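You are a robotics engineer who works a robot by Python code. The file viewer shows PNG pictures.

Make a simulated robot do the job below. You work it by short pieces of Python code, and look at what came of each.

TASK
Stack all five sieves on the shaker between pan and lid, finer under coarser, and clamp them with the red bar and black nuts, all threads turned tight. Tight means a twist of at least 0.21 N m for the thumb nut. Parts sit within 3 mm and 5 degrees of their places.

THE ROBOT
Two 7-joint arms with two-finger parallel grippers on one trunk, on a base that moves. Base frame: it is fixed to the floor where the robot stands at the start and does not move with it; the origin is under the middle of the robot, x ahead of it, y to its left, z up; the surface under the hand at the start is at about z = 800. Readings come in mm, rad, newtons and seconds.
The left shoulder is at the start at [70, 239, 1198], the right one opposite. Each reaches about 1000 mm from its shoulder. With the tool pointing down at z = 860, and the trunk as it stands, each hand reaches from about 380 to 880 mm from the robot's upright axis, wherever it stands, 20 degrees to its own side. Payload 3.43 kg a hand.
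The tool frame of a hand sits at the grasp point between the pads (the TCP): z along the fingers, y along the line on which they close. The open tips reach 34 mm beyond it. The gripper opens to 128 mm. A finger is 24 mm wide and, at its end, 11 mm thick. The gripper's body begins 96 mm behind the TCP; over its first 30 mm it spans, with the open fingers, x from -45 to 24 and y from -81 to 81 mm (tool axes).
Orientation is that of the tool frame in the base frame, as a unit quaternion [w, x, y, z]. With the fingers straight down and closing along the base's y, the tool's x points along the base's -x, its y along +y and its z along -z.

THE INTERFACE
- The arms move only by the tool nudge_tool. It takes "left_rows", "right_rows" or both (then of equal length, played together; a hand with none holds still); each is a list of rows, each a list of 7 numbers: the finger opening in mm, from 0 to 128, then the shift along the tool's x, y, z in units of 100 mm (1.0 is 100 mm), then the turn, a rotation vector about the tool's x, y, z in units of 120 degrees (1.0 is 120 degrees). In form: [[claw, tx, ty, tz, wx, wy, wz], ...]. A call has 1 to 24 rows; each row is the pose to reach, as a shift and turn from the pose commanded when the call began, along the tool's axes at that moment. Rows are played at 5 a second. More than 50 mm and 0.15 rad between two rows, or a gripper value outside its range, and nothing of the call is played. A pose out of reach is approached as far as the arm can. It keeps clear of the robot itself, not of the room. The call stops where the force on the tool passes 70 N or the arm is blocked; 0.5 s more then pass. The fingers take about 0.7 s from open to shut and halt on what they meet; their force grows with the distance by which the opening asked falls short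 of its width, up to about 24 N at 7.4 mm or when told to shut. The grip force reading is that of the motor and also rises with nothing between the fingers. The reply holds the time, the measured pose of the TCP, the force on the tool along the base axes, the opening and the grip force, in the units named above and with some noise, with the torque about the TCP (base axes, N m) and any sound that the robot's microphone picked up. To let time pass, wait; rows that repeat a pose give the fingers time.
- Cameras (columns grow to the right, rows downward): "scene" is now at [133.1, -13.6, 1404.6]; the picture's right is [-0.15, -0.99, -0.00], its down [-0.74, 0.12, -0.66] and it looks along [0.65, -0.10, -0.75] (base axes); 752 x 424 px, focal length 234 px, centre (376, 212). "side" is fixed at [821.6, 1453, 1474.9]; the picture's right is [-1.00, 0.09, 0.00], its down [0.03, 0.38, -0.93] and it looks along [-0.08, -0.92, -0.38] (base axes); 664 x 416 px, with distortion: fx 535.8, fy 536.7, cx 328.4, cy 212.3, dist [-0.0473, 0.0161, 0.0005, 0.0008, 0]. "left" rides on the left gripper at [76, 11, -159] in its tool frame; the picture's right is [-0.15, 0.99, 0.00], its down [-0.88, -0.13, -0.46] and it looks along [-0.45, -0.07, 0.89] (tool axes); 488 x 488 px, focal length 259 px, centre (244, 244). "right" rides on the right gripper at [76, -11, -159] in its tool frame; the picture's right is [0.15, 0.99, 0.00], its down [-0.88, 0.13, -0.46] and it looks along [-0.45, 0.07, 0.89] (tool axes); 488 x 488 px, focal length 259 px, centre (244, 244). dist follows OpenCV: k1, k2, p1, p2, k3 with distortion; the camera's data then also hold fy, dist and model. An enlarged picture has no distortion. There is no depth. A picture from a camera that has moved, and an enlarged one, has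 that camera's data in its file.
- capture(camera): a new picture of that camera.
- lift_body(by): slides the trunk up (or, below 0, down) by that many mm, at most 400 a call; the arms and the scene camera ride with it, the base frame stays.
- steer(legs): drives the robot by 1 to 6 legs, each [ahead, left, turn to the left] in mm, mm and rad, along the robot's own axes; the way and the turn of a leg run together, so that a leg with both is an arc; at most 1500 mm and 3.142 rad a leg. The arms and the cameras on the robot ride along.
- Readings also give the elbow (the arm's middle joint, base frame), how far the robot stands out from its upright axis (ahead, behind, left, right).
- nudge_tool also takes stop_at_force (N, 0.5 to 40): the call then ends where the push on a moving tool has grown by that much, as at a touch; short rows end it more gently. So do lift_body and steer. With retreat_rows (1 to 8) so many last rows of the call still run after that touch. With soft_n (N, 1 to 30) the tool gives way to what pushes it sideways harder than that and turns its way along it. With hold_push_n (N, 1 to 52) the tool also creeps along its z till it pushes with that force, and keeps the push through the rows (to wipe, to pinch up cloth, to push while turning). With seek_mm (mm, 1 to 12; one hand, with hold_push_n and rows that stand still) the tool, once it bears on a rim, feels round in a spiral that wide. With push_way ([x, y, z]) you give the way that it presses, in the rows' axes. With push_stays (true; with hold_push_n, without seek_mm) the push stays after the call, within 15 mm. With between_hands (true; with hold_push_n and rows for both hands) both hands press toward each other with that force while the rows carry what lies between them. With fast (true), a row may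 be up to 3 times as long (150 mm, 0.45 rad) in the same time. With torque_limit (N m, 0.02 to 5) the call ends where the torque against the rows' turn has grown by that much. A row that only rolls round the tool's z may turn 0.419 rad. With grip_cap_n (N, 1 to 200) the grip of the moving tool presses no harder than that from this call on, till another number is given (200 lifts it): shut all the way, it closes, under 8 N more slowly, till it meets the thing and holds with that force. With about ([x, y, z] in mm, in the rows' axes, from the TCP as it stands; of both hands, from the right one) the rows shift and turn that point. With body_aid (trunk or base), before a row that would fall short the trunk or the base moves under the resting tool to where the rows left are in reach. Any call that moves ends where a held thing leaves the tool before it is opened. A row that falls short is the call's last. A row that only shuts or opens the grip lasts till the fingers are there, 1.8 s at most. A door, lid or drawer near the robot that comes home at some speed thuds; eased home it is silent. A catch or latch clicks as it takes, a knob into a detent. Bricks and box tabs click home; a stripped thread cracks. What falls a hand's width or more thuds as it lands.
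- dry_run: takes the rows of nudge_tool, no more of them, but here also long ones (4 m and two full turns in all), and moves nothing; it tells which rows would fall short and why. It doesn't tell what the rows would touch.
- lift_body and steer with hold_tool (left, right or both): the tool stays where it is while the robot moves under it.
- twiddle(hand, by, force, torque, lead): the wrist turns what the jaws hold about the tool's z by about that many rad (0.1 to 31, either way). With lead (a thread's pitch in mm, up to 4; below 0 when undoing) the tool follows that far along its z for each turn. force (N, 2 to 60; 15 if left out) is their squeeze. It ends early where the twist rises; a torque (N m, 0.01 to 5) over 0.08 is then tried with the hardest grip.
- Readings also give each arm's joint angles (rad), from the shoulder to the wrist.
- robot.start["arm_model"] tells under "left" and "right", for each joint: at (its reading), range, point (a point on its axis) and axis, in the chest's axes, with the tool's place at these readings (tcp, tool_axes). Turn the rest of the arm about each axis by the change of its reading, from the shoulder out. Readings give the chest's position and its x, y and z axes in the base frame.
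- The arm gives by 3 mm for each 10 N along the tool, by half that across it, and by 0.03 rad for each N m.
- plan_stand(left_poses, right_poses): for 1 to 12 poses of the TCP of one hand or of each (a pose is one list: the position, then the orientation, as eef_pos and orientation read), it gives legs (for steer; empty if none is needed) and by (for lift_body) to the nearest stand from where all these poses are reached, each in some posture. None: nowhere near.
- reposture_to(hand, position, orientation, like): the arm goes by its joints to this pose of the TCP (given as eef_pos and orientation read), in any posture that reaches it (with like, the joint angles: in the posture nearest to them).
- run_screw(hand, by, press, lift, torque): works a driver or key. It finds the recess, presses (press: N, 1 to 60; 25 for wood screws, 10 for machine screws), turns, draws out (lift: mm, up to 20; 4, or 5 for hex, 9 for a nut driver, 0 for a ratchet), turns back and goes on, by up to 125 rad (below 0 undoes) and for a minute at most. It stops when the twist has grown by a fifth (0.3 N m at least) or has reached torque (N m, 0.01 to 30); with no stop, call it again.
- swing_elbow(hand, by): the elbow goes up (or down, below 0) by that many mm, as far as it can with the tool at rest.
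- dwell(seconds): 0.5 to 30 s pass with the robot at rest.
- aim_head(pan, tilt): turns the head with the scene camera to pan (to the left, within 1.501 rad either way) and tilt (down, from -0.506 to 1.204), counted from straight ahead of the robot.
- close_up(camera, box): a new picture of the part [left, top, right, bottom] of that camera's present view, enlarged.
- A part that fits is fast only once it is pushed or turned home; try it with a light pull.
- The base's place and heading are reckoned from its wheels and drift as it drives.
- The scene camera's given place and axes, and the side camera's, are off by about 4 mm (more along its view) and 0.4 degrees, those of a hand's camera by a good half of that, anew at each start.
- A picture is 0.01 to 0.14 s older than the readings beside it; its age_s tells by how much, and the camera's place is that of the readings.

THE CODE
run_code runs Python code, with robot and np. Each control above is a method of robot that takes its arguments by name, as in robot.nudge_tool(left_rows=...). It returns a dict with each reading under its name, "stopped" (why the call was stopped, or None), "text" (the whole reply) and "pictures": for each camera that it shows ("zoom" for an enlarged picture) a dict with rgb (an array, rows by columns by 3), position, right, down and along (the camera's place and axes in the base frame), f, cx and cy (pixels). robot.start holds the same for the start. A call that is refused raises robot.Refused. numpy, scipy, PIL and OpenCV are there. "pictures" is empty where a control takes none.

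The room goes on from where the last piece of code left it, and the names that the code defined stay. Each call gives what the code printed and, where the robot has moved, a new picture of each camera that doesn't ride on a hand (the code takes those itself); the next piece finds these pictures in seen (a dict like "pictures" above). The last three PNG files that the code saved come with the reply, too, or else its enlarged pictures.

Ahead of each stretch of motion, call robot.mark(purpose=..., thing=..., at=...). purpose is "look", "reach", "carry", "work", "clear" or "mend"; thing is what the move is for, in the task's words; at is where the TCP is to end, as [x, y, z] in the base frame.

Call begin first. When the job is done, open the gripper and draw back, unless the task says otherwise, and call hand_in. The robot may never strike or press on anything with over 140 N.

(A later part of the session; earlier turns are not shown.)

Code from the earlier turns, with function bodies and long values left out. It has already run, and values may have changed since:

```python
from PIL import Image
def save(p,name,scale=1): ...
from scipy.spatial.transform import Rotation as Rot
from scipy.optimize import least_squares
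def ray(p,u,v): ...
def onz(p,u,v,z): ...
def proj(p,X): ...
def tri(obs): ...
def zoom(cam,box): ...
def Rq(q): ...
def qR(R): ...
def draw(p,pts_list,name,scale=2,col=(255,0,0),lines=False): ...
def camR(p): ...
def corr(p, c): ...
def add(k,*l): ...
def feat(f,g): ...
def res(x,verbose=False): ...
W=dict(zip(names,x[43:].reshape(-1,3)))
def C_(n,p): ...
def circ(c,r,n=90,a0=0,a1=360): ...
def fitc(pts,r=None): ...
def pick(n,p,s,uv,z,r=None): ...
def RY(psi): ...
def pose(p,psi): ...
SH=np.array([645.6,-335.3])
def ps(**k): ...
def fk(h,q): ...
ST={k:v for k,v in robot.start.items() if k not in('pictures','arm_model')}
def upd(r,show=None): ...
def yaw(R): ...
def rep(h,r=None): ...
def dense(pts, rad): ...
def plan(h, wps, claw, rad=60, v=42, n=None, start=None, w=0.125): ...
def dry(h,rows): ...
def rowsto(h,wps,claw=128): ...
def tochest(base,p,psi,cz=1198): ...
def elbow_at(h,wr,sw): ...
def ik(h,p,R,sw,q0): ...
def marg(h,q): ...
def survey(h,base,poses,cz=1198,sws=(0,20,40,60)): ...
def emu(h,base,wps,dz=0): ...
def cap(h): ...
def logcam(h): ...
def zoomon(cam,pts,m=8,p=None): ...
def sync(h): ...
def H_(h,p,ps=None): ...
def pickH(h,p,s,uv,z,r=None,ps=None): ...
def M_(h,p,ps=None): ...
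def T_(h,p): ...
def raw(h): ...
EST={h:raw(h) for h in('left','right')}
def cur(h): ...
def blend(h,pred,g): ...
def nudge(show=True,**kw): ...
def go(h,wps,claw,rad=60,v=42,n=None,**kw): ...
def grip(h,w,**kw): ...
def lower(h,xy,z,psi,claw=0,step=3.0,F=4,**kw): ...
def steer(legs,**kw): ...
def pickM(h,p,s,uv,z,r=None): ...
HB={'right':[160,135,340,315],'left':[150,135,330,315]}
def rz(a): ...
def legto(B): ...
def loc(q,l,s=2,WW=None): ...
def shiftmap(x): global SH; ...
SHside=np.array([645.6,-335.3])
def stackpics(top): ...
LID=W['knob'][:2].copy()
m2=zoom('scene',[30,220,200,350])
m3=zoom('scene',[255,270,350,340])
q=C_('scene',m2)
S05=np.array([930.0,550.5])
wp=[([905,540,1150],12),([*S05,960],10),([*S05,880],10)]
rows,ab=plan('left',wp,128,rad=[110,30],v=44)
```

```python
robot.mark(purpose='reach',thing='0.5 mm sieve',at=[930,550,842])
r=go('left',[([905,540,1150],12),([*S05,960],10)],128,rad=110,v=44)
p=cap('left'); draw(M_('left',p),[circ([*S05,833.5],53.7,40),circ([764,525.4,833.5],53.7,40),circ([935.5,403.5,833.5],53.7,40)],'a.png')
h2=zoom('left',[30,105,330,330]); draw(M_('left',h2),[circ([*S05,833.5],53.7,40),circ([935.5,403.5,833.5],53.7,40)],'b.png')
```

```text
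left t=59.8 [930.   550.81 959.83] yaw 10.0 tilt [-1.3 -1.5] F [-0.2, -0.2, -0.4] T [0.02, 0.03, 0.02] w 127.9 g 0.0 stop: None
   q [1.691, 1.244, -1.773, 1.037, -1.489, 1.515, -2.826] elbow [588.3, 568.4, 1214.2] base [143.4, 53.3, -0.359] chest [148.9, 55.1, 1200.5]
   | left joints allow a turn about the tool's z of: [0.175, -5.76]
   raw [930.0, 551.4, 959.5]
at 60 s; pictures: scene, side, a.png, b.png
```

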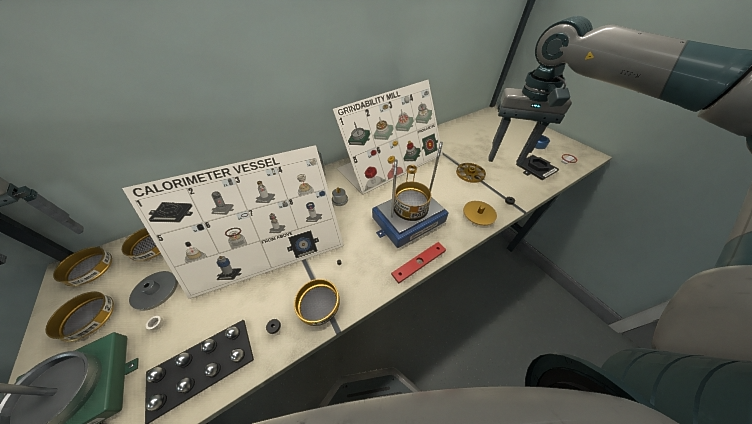

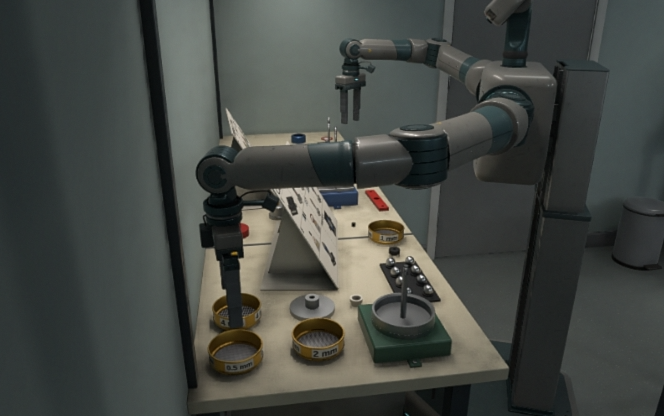

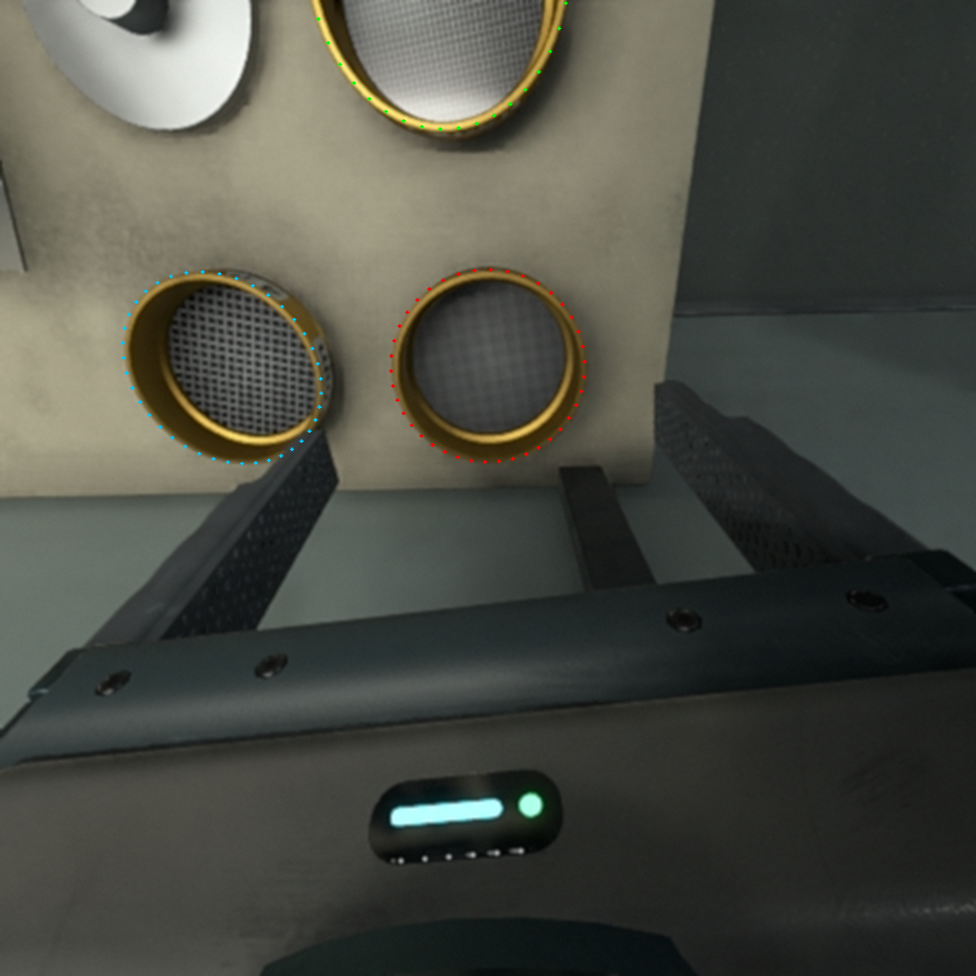

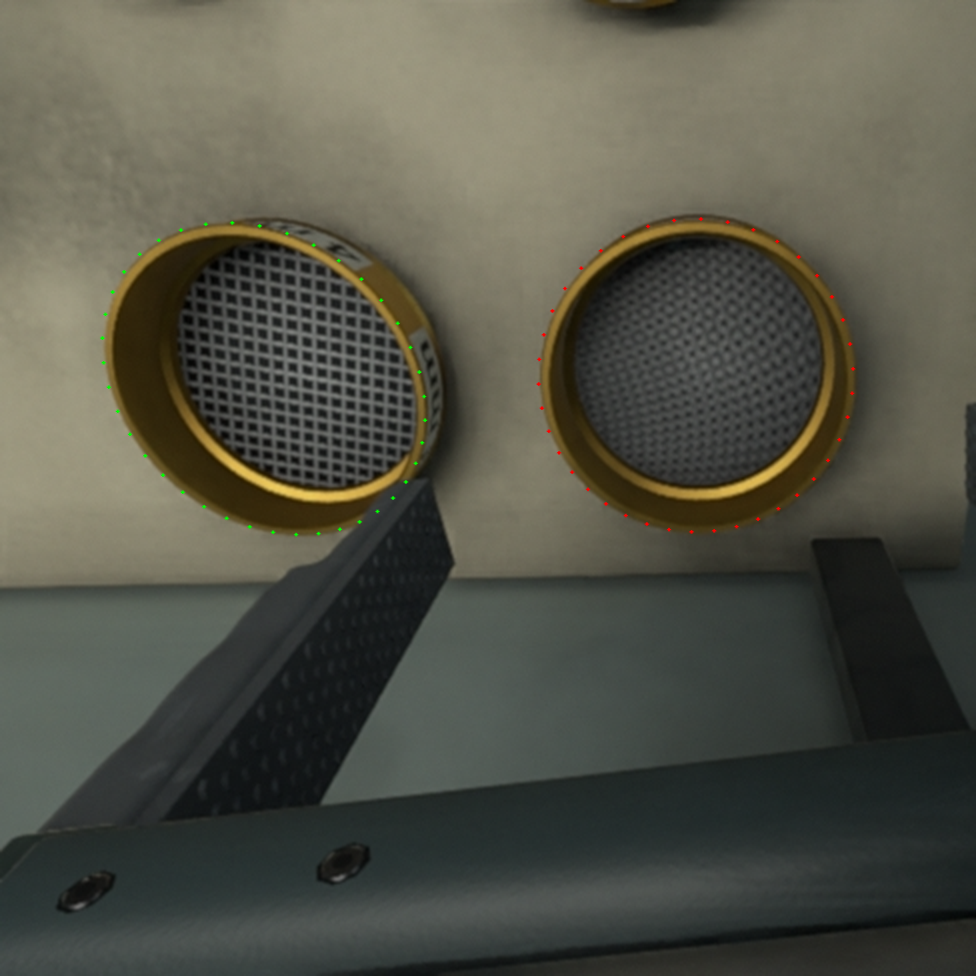

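```python
print(pickM('left',h2,2,[(543,378),(698,222),(855,378),(698,533)],833)[0],pickM('left',h2,2,[(105,345),(228,224),(426,410),(303,535)],833)[0])
S4=np.array([936.0,404.2]); S05=np.array([930.4,550.9]); S2=np.array([764.7,525.3])
r=go('left',[([*S05,842],10)],128,v=32)
r=grip('left',0)
h3=zoom('left',HB['left'])
if 105<ST['left_grip_width']<110:
    robot.mark(purpose='carry',thing='0.5 mm sieve',at=[float(SH[0]),float(SH[1]),959])
    r=go('left',[([S05[0]-3,S05[1],912],10)],0,v=20)
h4=zoom('left',HB['left'])
Image.fromarray(np.hstack([draw(T_('left',h),[circ([0,0,8.5],53.7,40)],None,1.5) for h in (h3,h4)])).save('a.png')
wp=[([895,470,1140],10),([*SH,1135],-46.5)]
rows,ab=plan('left',wp,0,rad=100,v=48,n=24); print(ab,np.linalg.norm(np.diff(ab[:,:3],axis=0),axis=1).max()); print(dry('left',rows))
```

```text
[930.78 551.6   53.48] [935.9  403.78  53.61]
left t=61.6 [930.19 551.04 842.11] yaw 10.0 tilt [-1.3 -1.5] F [0.3, 0.6, -0.4] T [-0.01, -0.01, -0.01] w 127.9 g 0.0 stop: None
   q [1.447, 1.201, -1.773, 0.969, -1.421, 1.285, -2.862] elbow [599.6, 555.3, 1171.1] base [143.4, 53.3, -0.357] chest [149.0, 55.0, 1200.5]
   | left joints allow a turn about the tool's z of: [0.0, -5.76]
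   raw [929.8, 551.3, 842.3]
left t=62.7 [929.91 551.13 842.14] yaw 9.9 tilt [-2.2 -1.1] F [-0.3, 0.5, 0.6] T [0.04, 0.02, -0.02] w 107.4 g 24.6 stop: None
   q [1.449, 1.203, -1.773, 0.974, -1.424, 1.285, -2.857] elbow [599.7, 557.6, 1169.8] base [143.4, 53.3, -0.359] chest [149.2, 55.1, 1200.5]
   | left joints allow a turn about the tool's z of: [0.0, -5.76]
   raw [929.4, 551.3, 842.2]
left t=64.5 [927.75 551.25 912.21] yaw 9.9 tilt [-1.3 -0.8] F [-0.7, 1.3, -2.3] T [-0.03, 0.01, 0.06] w 107.4 g 23.8 stop: None
   q [1.574, 1.244, -1.735, 1.038, -1.485, 1.431, -2.824] elbow [588.9, 566.0, 1195.6] base [143.4, 53.3, -0.359] chest [149.2, 55.2, 1200.5]
   | left joints allow a turn about the tool's z of: [0.175, -5.76]
   raw [928.4, 551.9, 912.6]
[[ 926.12  547.19  923.58    9.92]
 [ 921.21  535.03  957.69    9.93]
 [ 914.67  518.81 1003.17    9.95]
 [ 908.13  502.56 1048.64    9.97]
 [ 899.79  480.24 1090.94    9.98]
 [ 887.9   445.41 1122.38   10.  ]
 [ 873.74  401.59 1137.5     5.71]
 [ 859.21  355.18 1139.29    2.02]
 [ 844.71  308.66 1139.01   -1.22]
 [ 830.21  262.14 1138.72   -4.45]
 [ 815.71  215.62 1138.43   -7.69]
 [ 801.21  169.11 1138.15  -10.92]
 [ 786.71  122.59 1137.86  -14.16]
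 [ 772.21   76.07 1137.58  -17.39]
 [ 757.7    29.55 1137.29  -20.62]
 [ 743.2   -16.97 1137.    -23.86]
 [ 728.7   -63.49 1136.72  -27.09]
 [ 714.2  -110.01 1136.43  -30.33]
 [ 699.7  -156.53 1136.14  -33.56]
 [ 685.2  -203.04 1135.86  -36.8 ]
 [ 670.7  -249.56 1135.57  -40.03]
 [ 656.2  -296.08 1135.29  -43.27]
 [ 645.33 -330.97 1135.07  -45.69]
 [ 641.7  -342.6  1135.    -46.5 ]] 48.72719392416308
every row is in reach
at 64 s; pictures: scene, side, a.png
```

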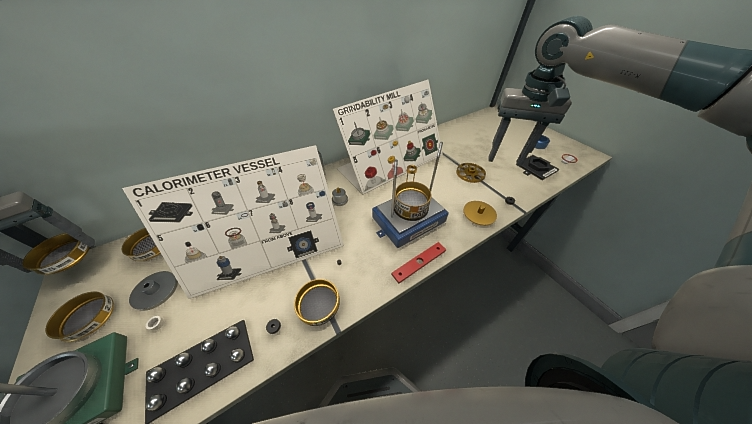

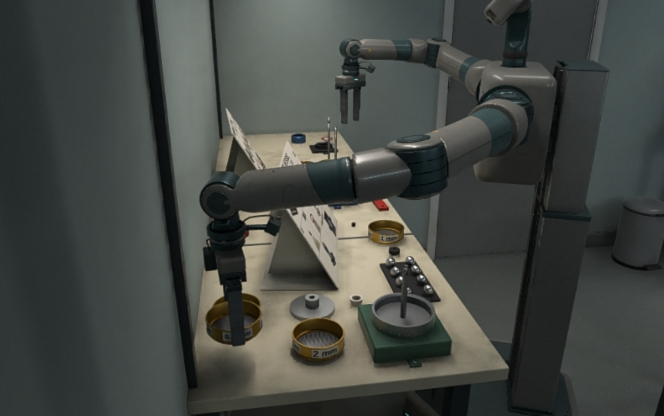

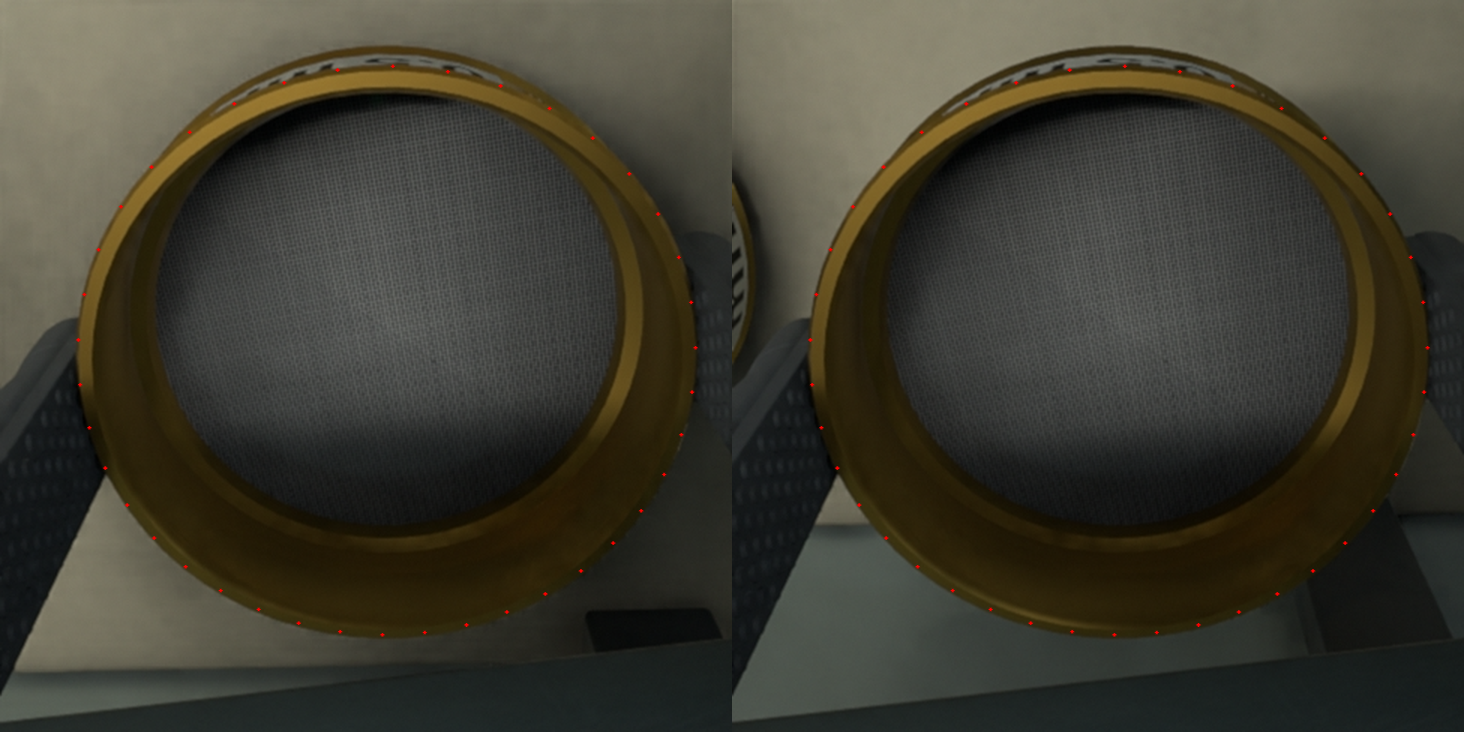

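```python
r=nudge(left_rows=rows)
def overstack(h,top):
    ov=[circ([*SH,top],53.7,60),np.array([W['rodLtop'],W['rodRtop'],W['pFR'],W['pFL'],W['scrL'],W['hR']])]
    h2=zoom(h,[110,20,380,290]); draw(H_(h,h2),ov,'c.png'); return h2
h2=overstack('left',923)
```

```text
left t=70.4 [ 643.4 -344.8 1132.6] yaw -46.2 tilt [-0.3  4.5] F [0.3, 0.5, -1.2] T [0.03, -0.03, 0.03] w 107.4 g 23.8 stop: None
   q [1.874, -0.246, -1.553, 0.956, -1.3, 1.693, -2.368] elbow [611.3, -8.5, 1320.8] base [143.4, 53.3, -0.359] chest [149.6, 52.1, 1199.9]
   | left joints allow a turn about the tool's z of: [0.524, -5.585]
   raw [643.4, -344.8, 1132.6]
at 70 s; pictures: scene, side, c.png
```

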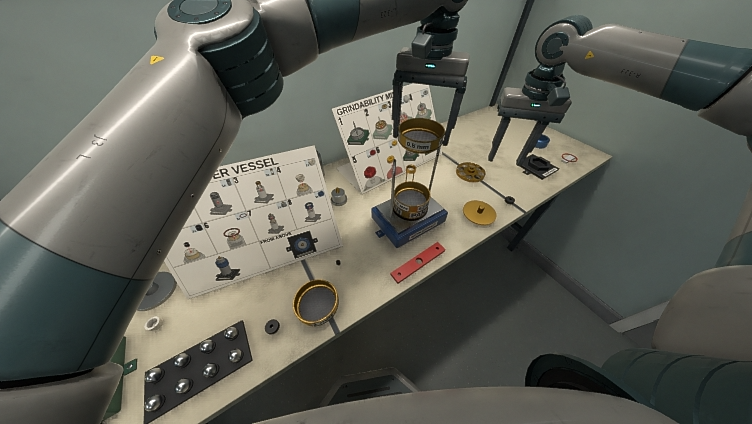

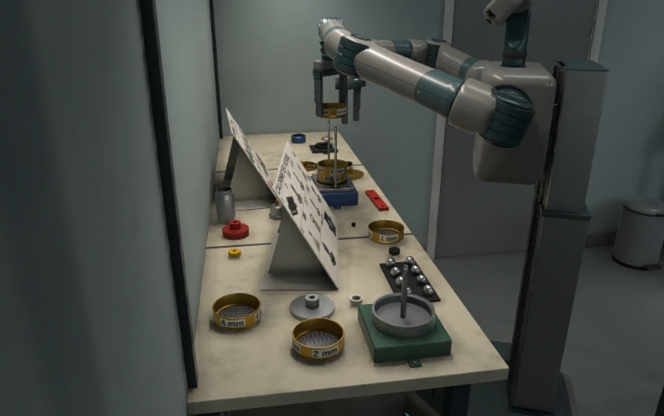

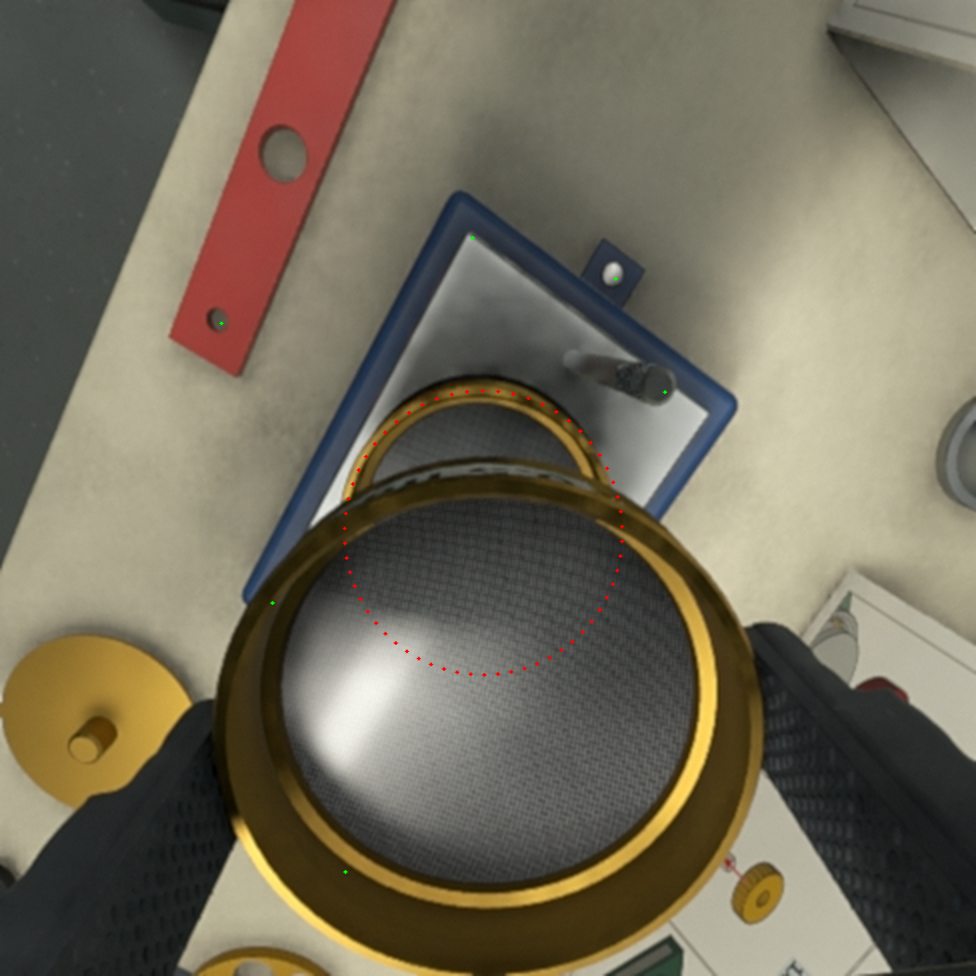

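```python
def pnp(h,pic,l,s=2,setit=True):
    t,R=cur(h)
    def f(x):
        ps_=(t+x[:3],Rot.from_rotvec(x[3:]/1000).as_matrix()@R); q=H_(h,pic,ps_)
        e=[(proj(q,W[k])[0]-[u/s,v/s])/0.8 for k,u,v in l]
        return np.concatenate([np.ravel(e),x[:3]/[3,3,1.0],x[3:]/2.5])
    so=least_squares(f,np.zeros(6)); print('pnp',so.x,'res',so.fun[:-6].round(1))
    if setit: EST[h]=(t+so.x[:3],Rot.from_rotvec(so.x[3:]/1000).as_matrix()@R)
    print('   ->',t+so.x[:3])
pnp('left',h2,[('pFL',470,233),('scrL',613,273),('hR',218,320),('hC',283,154),('rodLtop',658,385),('knob',84,746)])
tg=SH+[-0.4,-0.2]-(RY(-46.5)@[-0.6,0,0])[:2]
r=go('left',[([*tg,977],-46.5)],0,v=30)
h2=overstack('left',923); _=stackpics(965)
```

```text
pnp [ 2.19 -0.18  0.35 -1.06 -0.21  0.77] res [-0.6 -0.  -0.2  0.9 -0.  -0.7  0.3 -0.7  0.1 -0.1  0.6  1.2]
   -> [ 645.59 -344.98 1132.95]
left t=72.5 [ 640.16 -342.24  976.61] yaw -46.6 tilt [ 1.3 -0.6] F [0.4, 0.0, -1.4] T [0.03, -0.01, 0.01] w 107.4 g 23.7 stop: None
   q [1.665, -0.206, -1.676, 1.124, -1.442, 1.494, -2.279] elbow [637.2, 1.9, 1238.7] base [143.4, 53.3, -0.359] chest [149.6, 52.0, 1199.9]
   | left joints allow a turn about the tool's z of: [0.698, -5.411]
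   raw [638.8, -342.0, 975.9]
at 72 s; pictures: scene, side, c.png, a.png, b.png
```

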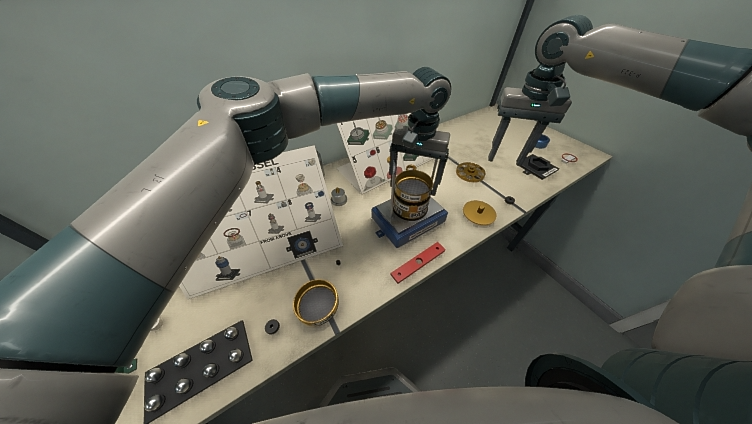

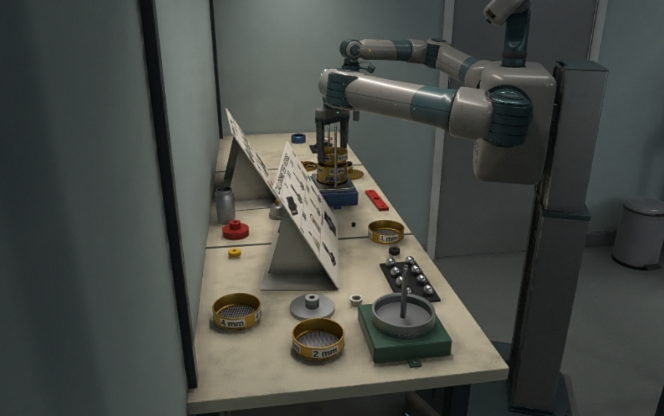

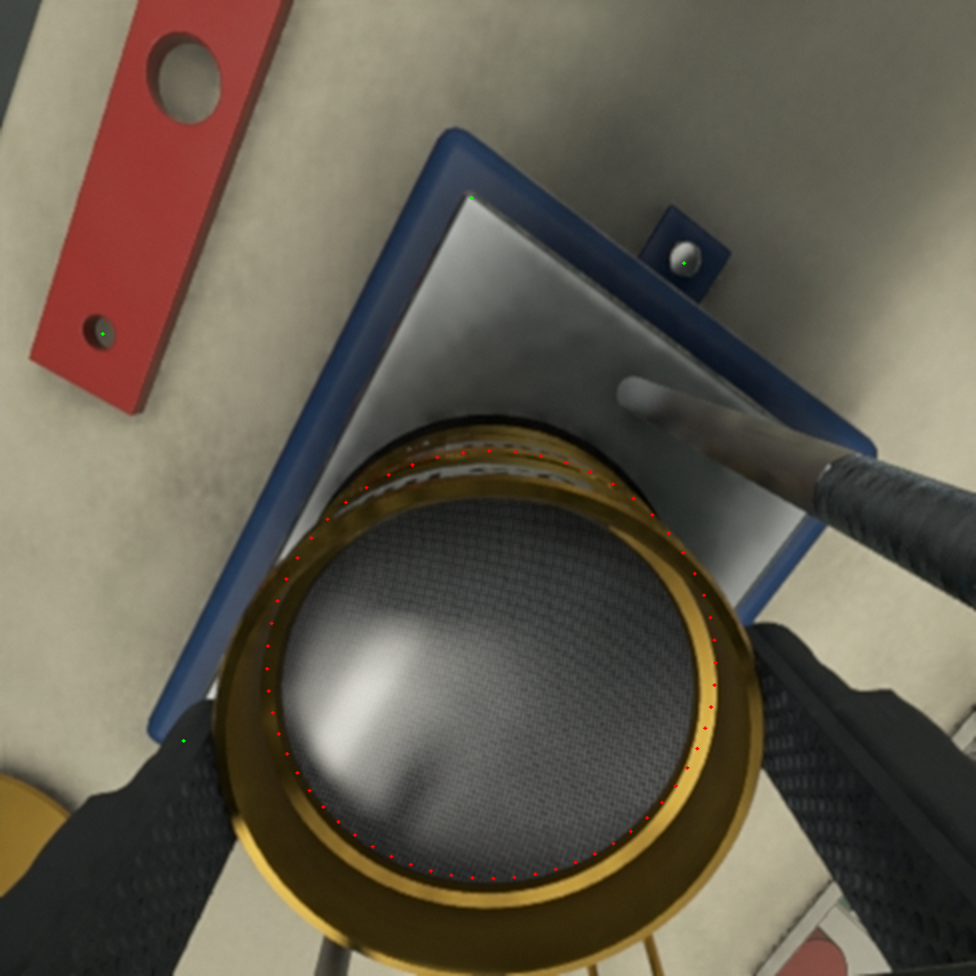

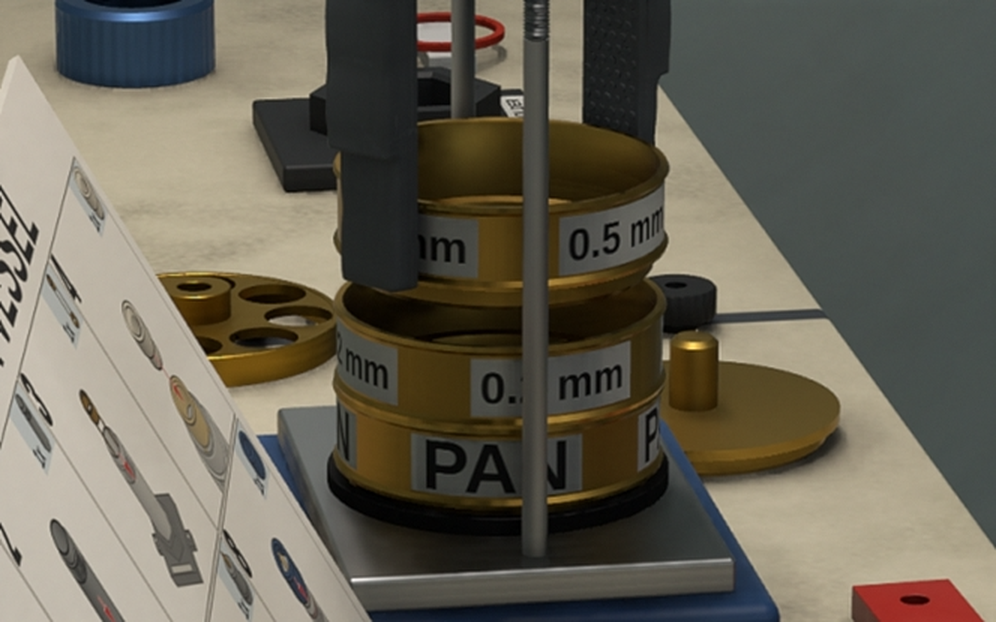

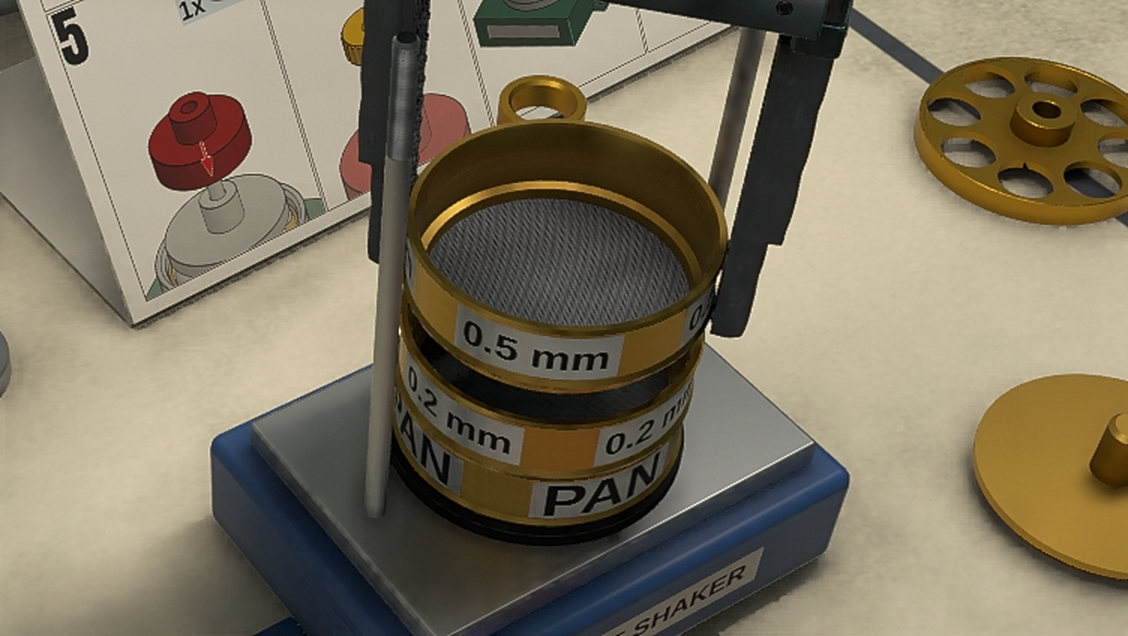

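```python
r=lower('left',cur('left')[0][:2]+[0.3,0],953,-46.5)
_=stackpics(955)
```

```text
left t=74.7 [ 640.8 -342.5  957.7] yaw -46.7 tilt [ 3.7 -1.6] F [0.0, -0.4, -1.5] T [-0.03, -0.03, -0.03] w 107.4 g 24.6 stop: stopped in row 8 (left hand): the force on the tool changed by as much as was asked; the commanded pose now lies on the row's line, as far along as the tool got
   q [1.639, -0.208, -1.689, 1.119, -1.457, 1.475, -2.281] elbow [637.0, -2.7, 1225.6] base [143.4, 53.3, -0.359] chest [149.7, 51.9, 1199.8]
   | left joints allow a turn about the tool's z of: [0.698, -5.411]
   | stopped in row 8 (left hand): the force on the tool changed by as much as was asked; the commanded pose now lies on the row's line, as far along as the tool got
   raw [640.8, -342.5, 957.7]
at 75 s; pictures: scene, side, a.png, b.png
```

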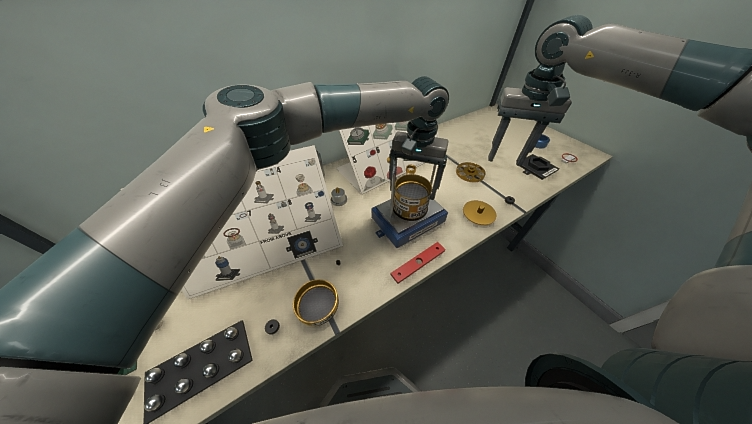

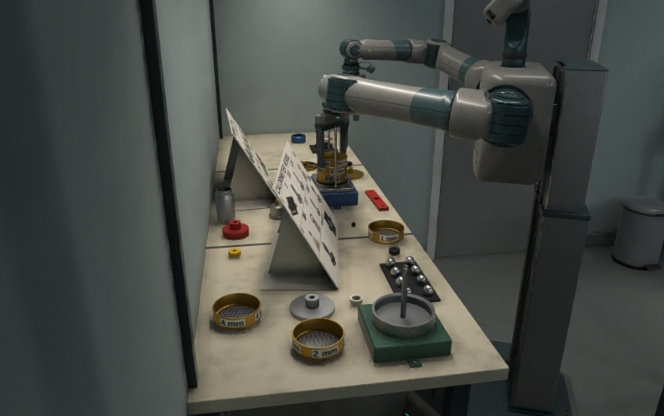

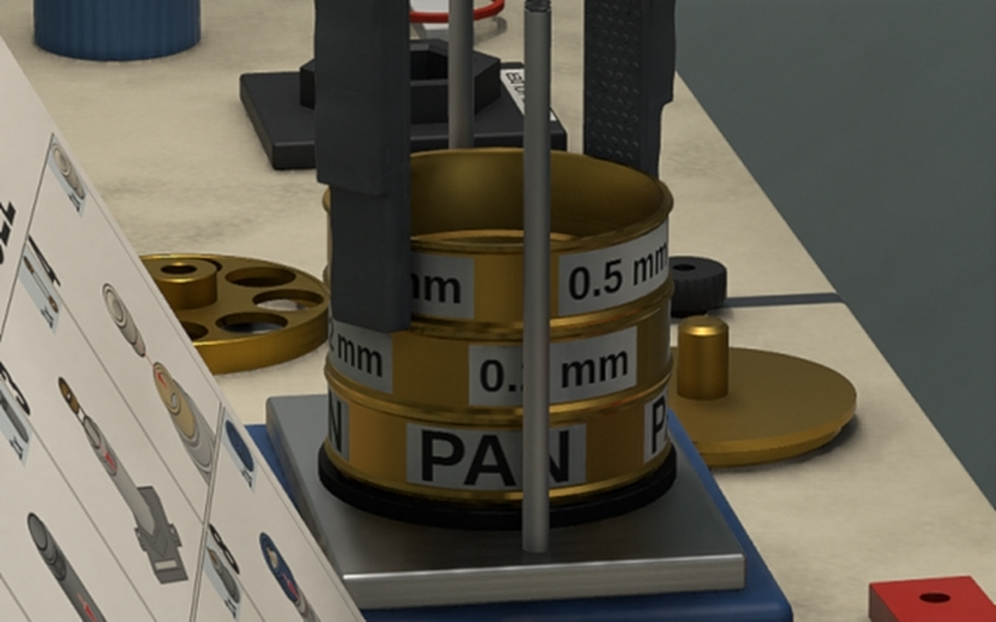

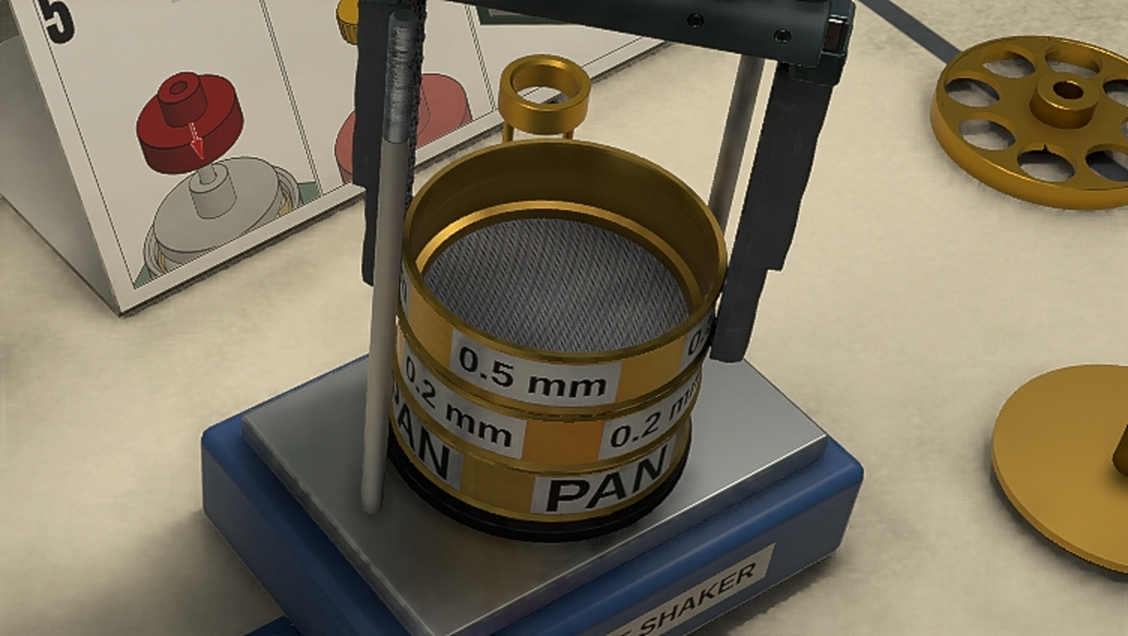

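```python
S1=np.array([520.0,17.7])
t=cur('left')[0]
wp=[([t[0],t[1],1150],-46.5),([575,-130,1135],-43),([*S1,1000],-40),([*S1,842],-40)]
rows,ab=plan('left',wp,(122,128),rad=[45,70,70],v=42); print(ab); txt=dry('left',rows); print(txt)
if 'every row' in txt:
    robot.mark(purpose='clear',thing='0.5 mm sieve',at=[float(t[0]),float(t[1]),1150])
    r=grip('left',128)
    robot.mark(purpose='reach',thing='1 mm sieve',at=[520,17.7,842])
    r=go('left',wp,128,rad=[45,70,70],v=42)
    h3=zoom('left',HB['left']); draw(T_('left',h3),[circ([0,0,cur('left')[0][2]-833.5],53.7,40)],'a.png',1.5)
```

```text
[[ 640.8  -342.5   968.11  -46.66]
 [ 640.8  -342.5   999.33  -46.63]
 [ 640.8  -342.5  1040.95  -46.6 ]
 [ 640.8  -342.5  1082.58  -46.56]
 [ 640.02 -339.99 1123.94  -46.52]
 [ 630.73 -309.99 1146.95  -45.98]
 [ 618.45 -270.31 1144.9   -45.31]
 [ 606.16 -230.63 1142.1   -44.66]
 [ 593.87 -190.97 1139.22  -44.  ]
 [ 581.45 -152.08 1131.41  -43.32]
 [ 569.2  -115.7  1115.52  -42.66]
 [ 557.6   -83.29 1092.24  -42.05]
 [ 546.56  -53.63 1065.2   -41.45]
 [ 535.62  -24.23 1037.84  -40.84]
 [ 526.68   -0.24 1005.19  -40.15]
 [ 521.4    13.95  966.58  -40.  ]
 [ 520.     17.7   925.25  -40.  ]
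 [ 520.     17.7   883.63  -40.  ]
 [ 520.     17.7   852.41  -40.  ]
 [ 520.     17.7   842.    -40.  ]]
every row is in reach
left t=75.2 [ 640.62 -342.36  957.7 ] yaw -46.7 tilt [ 3.  -1.3] F [0.9, 0.7, 0.2] T [-0.03, 0.01, 0.0] w 128.0 g 0.0 stop: None
   q [1.639, -0.208, -1.689, 1.119, -1.457, 1.477, -2.281] elbow [637.0, -2.7, 1225.6] base [143.4, 53.3, -0.359] chest [149.5, 52.1, 1199.9]
   | left joints allow a turn about the tool's z of: [0.698, -5.411]
   raw [640.3, -342.1, 957.7]
left t=79.8 [519.93  18.58 842.63] yaw -40.0 tilt [-0.7  0.2] F [0.0, -0.2, -0.4] T [-0.01, 0.03, 0.0] w 128.0 g 0.1 stop: None
   q [1.45, 0.492, -1.871, 2.41, -1.909, 1.417, -1.52] elbow [720.0, 283.5, 1144.3] base [143.4, 53.3, -0.357] chest [148.9, 52.7, 1200.5]
   | left joints allow a turn about the tool's z of: [1.571, -4.712]
   raw [519.8, 20.2, 843.8]
at 80 s; pictures: scene, side, a.png
```

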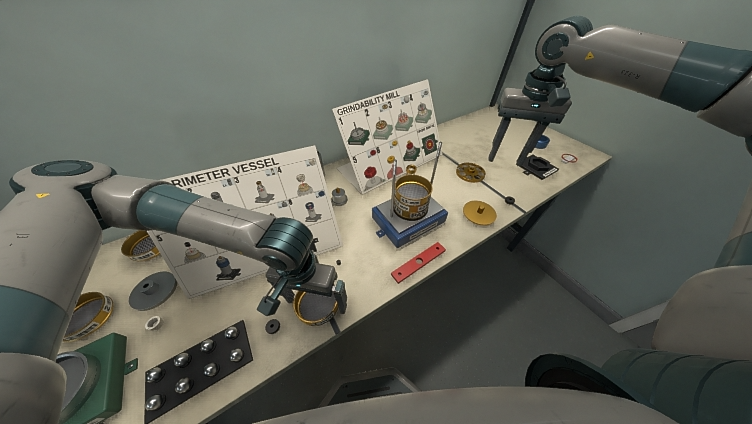

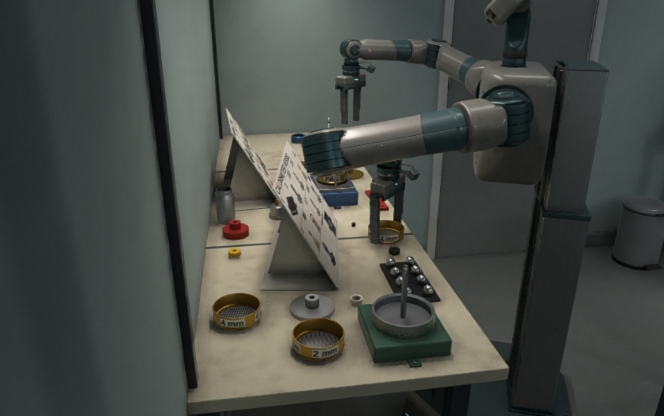

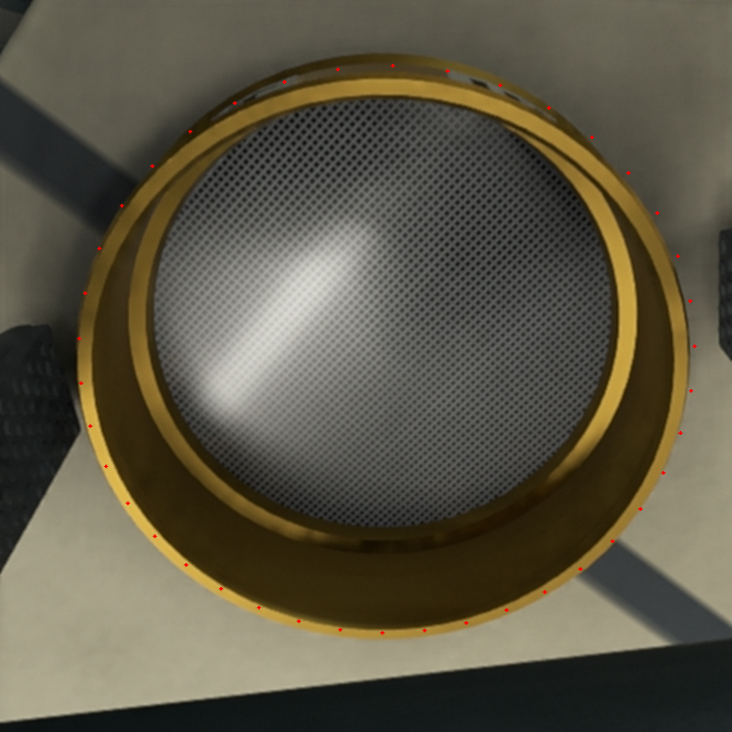

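```python
def inhand(h,pic,s,uv,r=53.7,z0=8.5):
    q=T_(h,pic)
    f=lambda x:[np.linalg.norm(onz(q,u/s,v/s,x[2])[:2]-x[:2])-r for u,v in uv]
    so=least_squares(f,[0,0,z0]); print('in hand',so.x,so.fun); return so.x
off=inhand('left',h3,1.5,[(385,77),(79,350),(689,352),(384,639)])
wp=[([*S1,1000],-40),([575,-130,1140],-43),([*SH,1135],-46.5)]
rows,ab=plan('left',wp,0,rad=[90,60],v=38); txt=dry('left',rows); print(txt); print(ab)
if 'every row' in txt:
    r=grip('left',0)
    if 105<ST['left_grip_width']<110:
        robot.mark(purpose='carry',thing='1 mm sieve',at=[float(SH[0]),float(SH[1]),986])
        r=go('left',wp,0,rad=[90,60],v=38)
        h2=overstack('left',950)
        h3=zoom('left',HB['left']); draw(T_('left',h3),[circ([off[0],0,off[2]],53.7,40)],'a.png',1.5)
```

```text
in hand [-1.74 -0.74  9.6 ] [ 0.11 -0.1  -0.1   0.08]
every row is in reach
[[ 519.93   18.53  851.62  -40.  ]
 [ 519.95   18.38  878.58  -40.  ]
 [ 519.98   18.13  914.53  -40.  ]
 [ 521.25   14.57  950.24  -40.  ]
 [ 524.72    5.15  984.7   -40.  ]
 [ 530.44  -10.3  1016.59  -40.38]
 [ 538.15  -31.03 1044.87  -40.96]
 [ 547.29  -55.59 1069.47  -41.49]
 [ 556.67  -80.77 1093.34  -42.  ]
 [ 566.34 -107.17 1115.67  -42.52]
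 [ 576.91 -137.74 1131.15  -43.06]
 [ 587.86 -171.16 1138.19  -43.67]
 [ 598.66 -205.43 1138.23  -44.24]
 [ 609.42 -239.72 1137.42  -44.81]
 [ 620.18 -274.01 1136.61  -45.37]
 [ 630.94 -308.31 1135.81  -45.94]
 [ 639.01 -334.03 1135.2   -46.36]
 [ 641.7  -342.6  1135.    -46.5 ]]
left t=81.2 [519.11  18.62 843.14] yaw -40.0 tilt [-1.1  0.4] F [0.0, -0.6, 1.0] T [0.01, 0.1, 0.05] w 106.6 g 23.9 stop: None
   q [1.449, 0.492, -1.871, 2.414, -1.913, 1.419, -1.518] elbow [720.0, 283.5, 1144.3] base [143.5, 53.3, -0.359] chest [149.0, 52.6, 1200.5]
   | left joints allow a turn about the tool's z of: [1.571, -4.712]
   raw [517.6, 18.7, 844.1]
left t=85.3 [ 641.42 -342.53 1134.62] yaw -46.4 tilt [1.8 0.7] F [0.0, 1.0, -1.4] T [0.03, -0.02, -0.02] w 106.6 g 24.1 stop: None
   q [1.866, -0.239, -1.527, 0.979, -1.323, 1.707, -2.353] elbow [612.3, -4.5, 1318.9] base [143.4, 53.3, -0.357] chest [148.2, 53.3, 1199.7]
   | left joints allow a turn about the tool's z of: [0.524, -5.585]
   raw [640.9, -342.4, 1133.9]
at 85 s; pictures: scene, side, c.png, a.png
```

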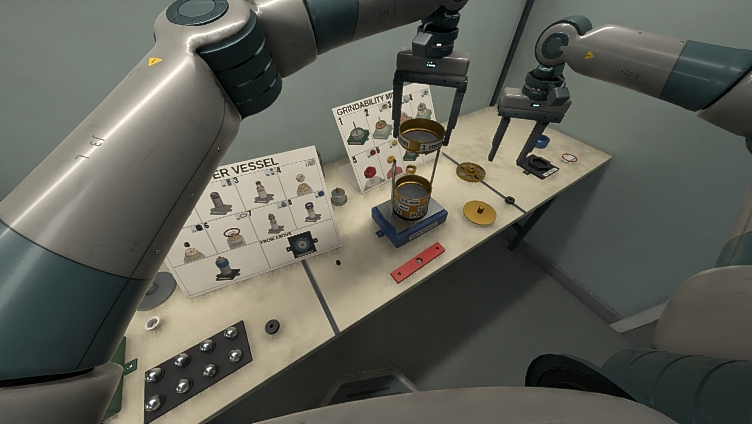

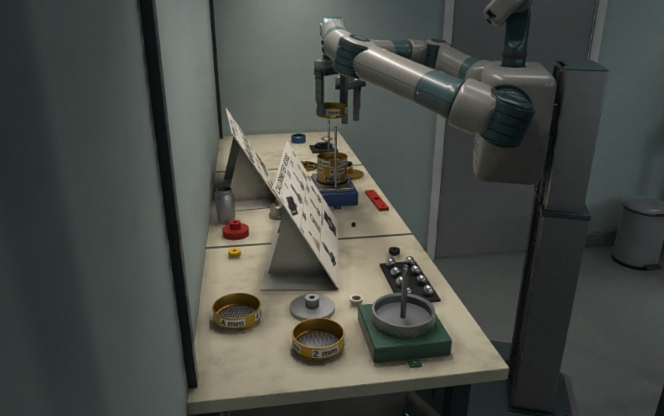

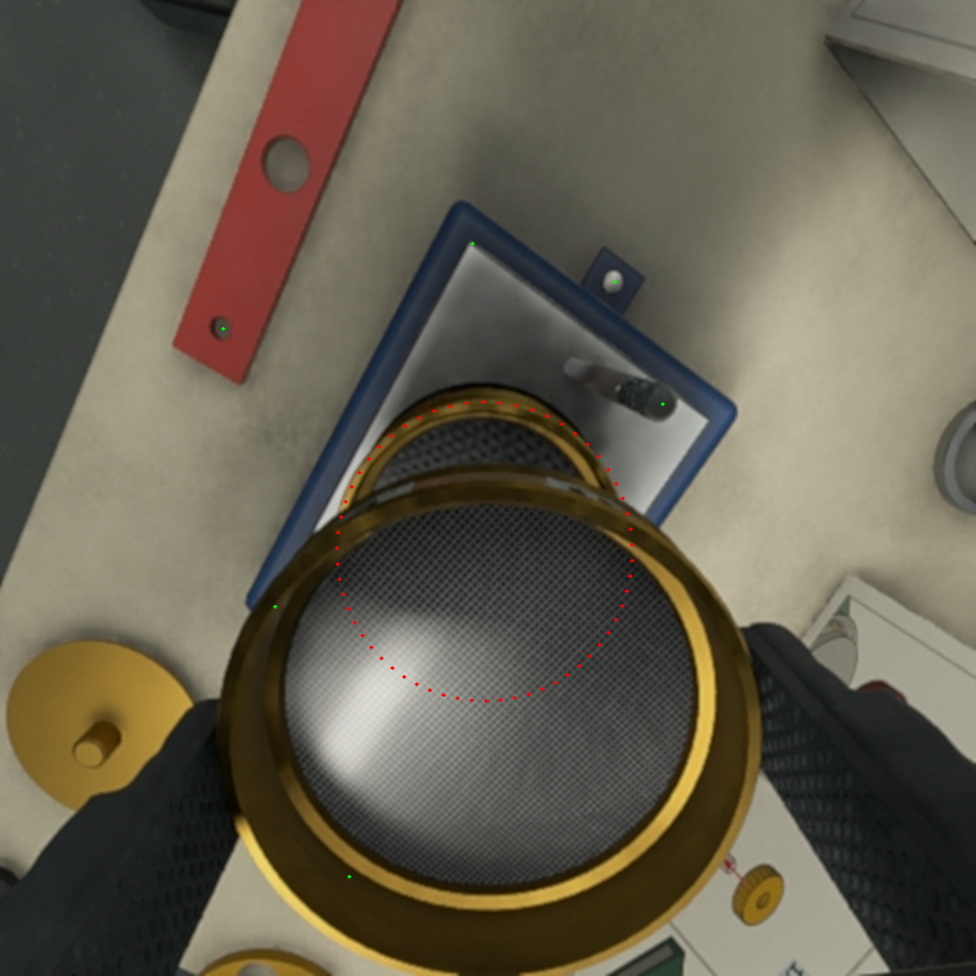

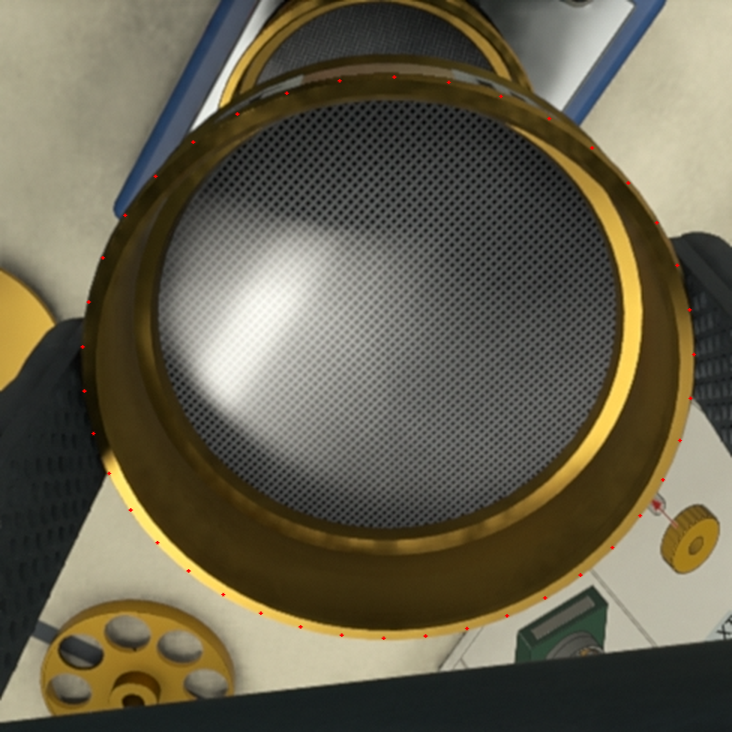

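```python
pnp('left',h2,[('pFL',472,242),('scrL',613,281),('hR',221,328),('hC',286,164),('rodLtop',659,403),('knob',88,751)])
tg=SH+[-0.4,-0.2]-(RY(-46.5)@[-2.0,0,0])[:2]
r=go('left',[([*tg,1002],-46.5)],0,v=30)
EST['left']=(np.array([*tg,cur('left')[0][2]]),cur('left')[1])
r=lower('left',tg,980,-46.5)
_=stackpics(980)
```

```text
pnp [ 1.01  0.27  0.1   0.22 -0.3   2.53] res [-0.9  0.3  0.   0.4  0.1 -0.5 -0.1 -0.9 -0.  -0.1  1.3  1.1]
   -> [ 642.43 -342.26 1134.71]
left t=87.1 [ 639.71 -341.4  1001.89] yaw -46.6 tilt [ 0.1 -1.6] F [-0.2, -0.1, -2.3] T [0.02, -0.03, 0.02] w 106.6 g 24.1 stop: None
   q [1.698, -0.206, -1.653, 1.119, -1.415, 1.525, -2.286] elbow [635.2, -1.5, 1251.4] base [143.4, 53.3, -0.359] chest [148.2, 53.1, 1199.9]
   | left joints allow a turn about the tool's z of: [0.698, -5.411]
   raw [639.3, -341.5, 1001.7]
left t=89.1 [ 638.5 -342.3  986.3] yaw -46.8 tilt [-0.8 -1.8] F [-0.1, -0.1, -1.9] T [0.0, 0.01, 0.0] w 106.6 g 24.0 stop: stopped in row 8 (left hand): the force on the tool changed by as much as was asked; the commanded pose now lies on the row's line, as far along as the tool got
   q [1.677, -0.206, -1.665, 1.121, -1.428, 1.508, -2.283] elbow [638.7, 2.1, 1242.2] base [143.4, 53.3, -0.359] chest [148.3, 53.0, 1199.8]
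   | left joints allow a turn about the tool's z of: [0.698, -5.411]
   | stopped in row 8 (left hand): the force on the tool changed by as much as was asked; the commanded pose now lies on the row's line, as far along as the tool got
   raw [638.5, -342.3, 986.3]
at 89 s; pictures: scene, side, a.png, b.png
```

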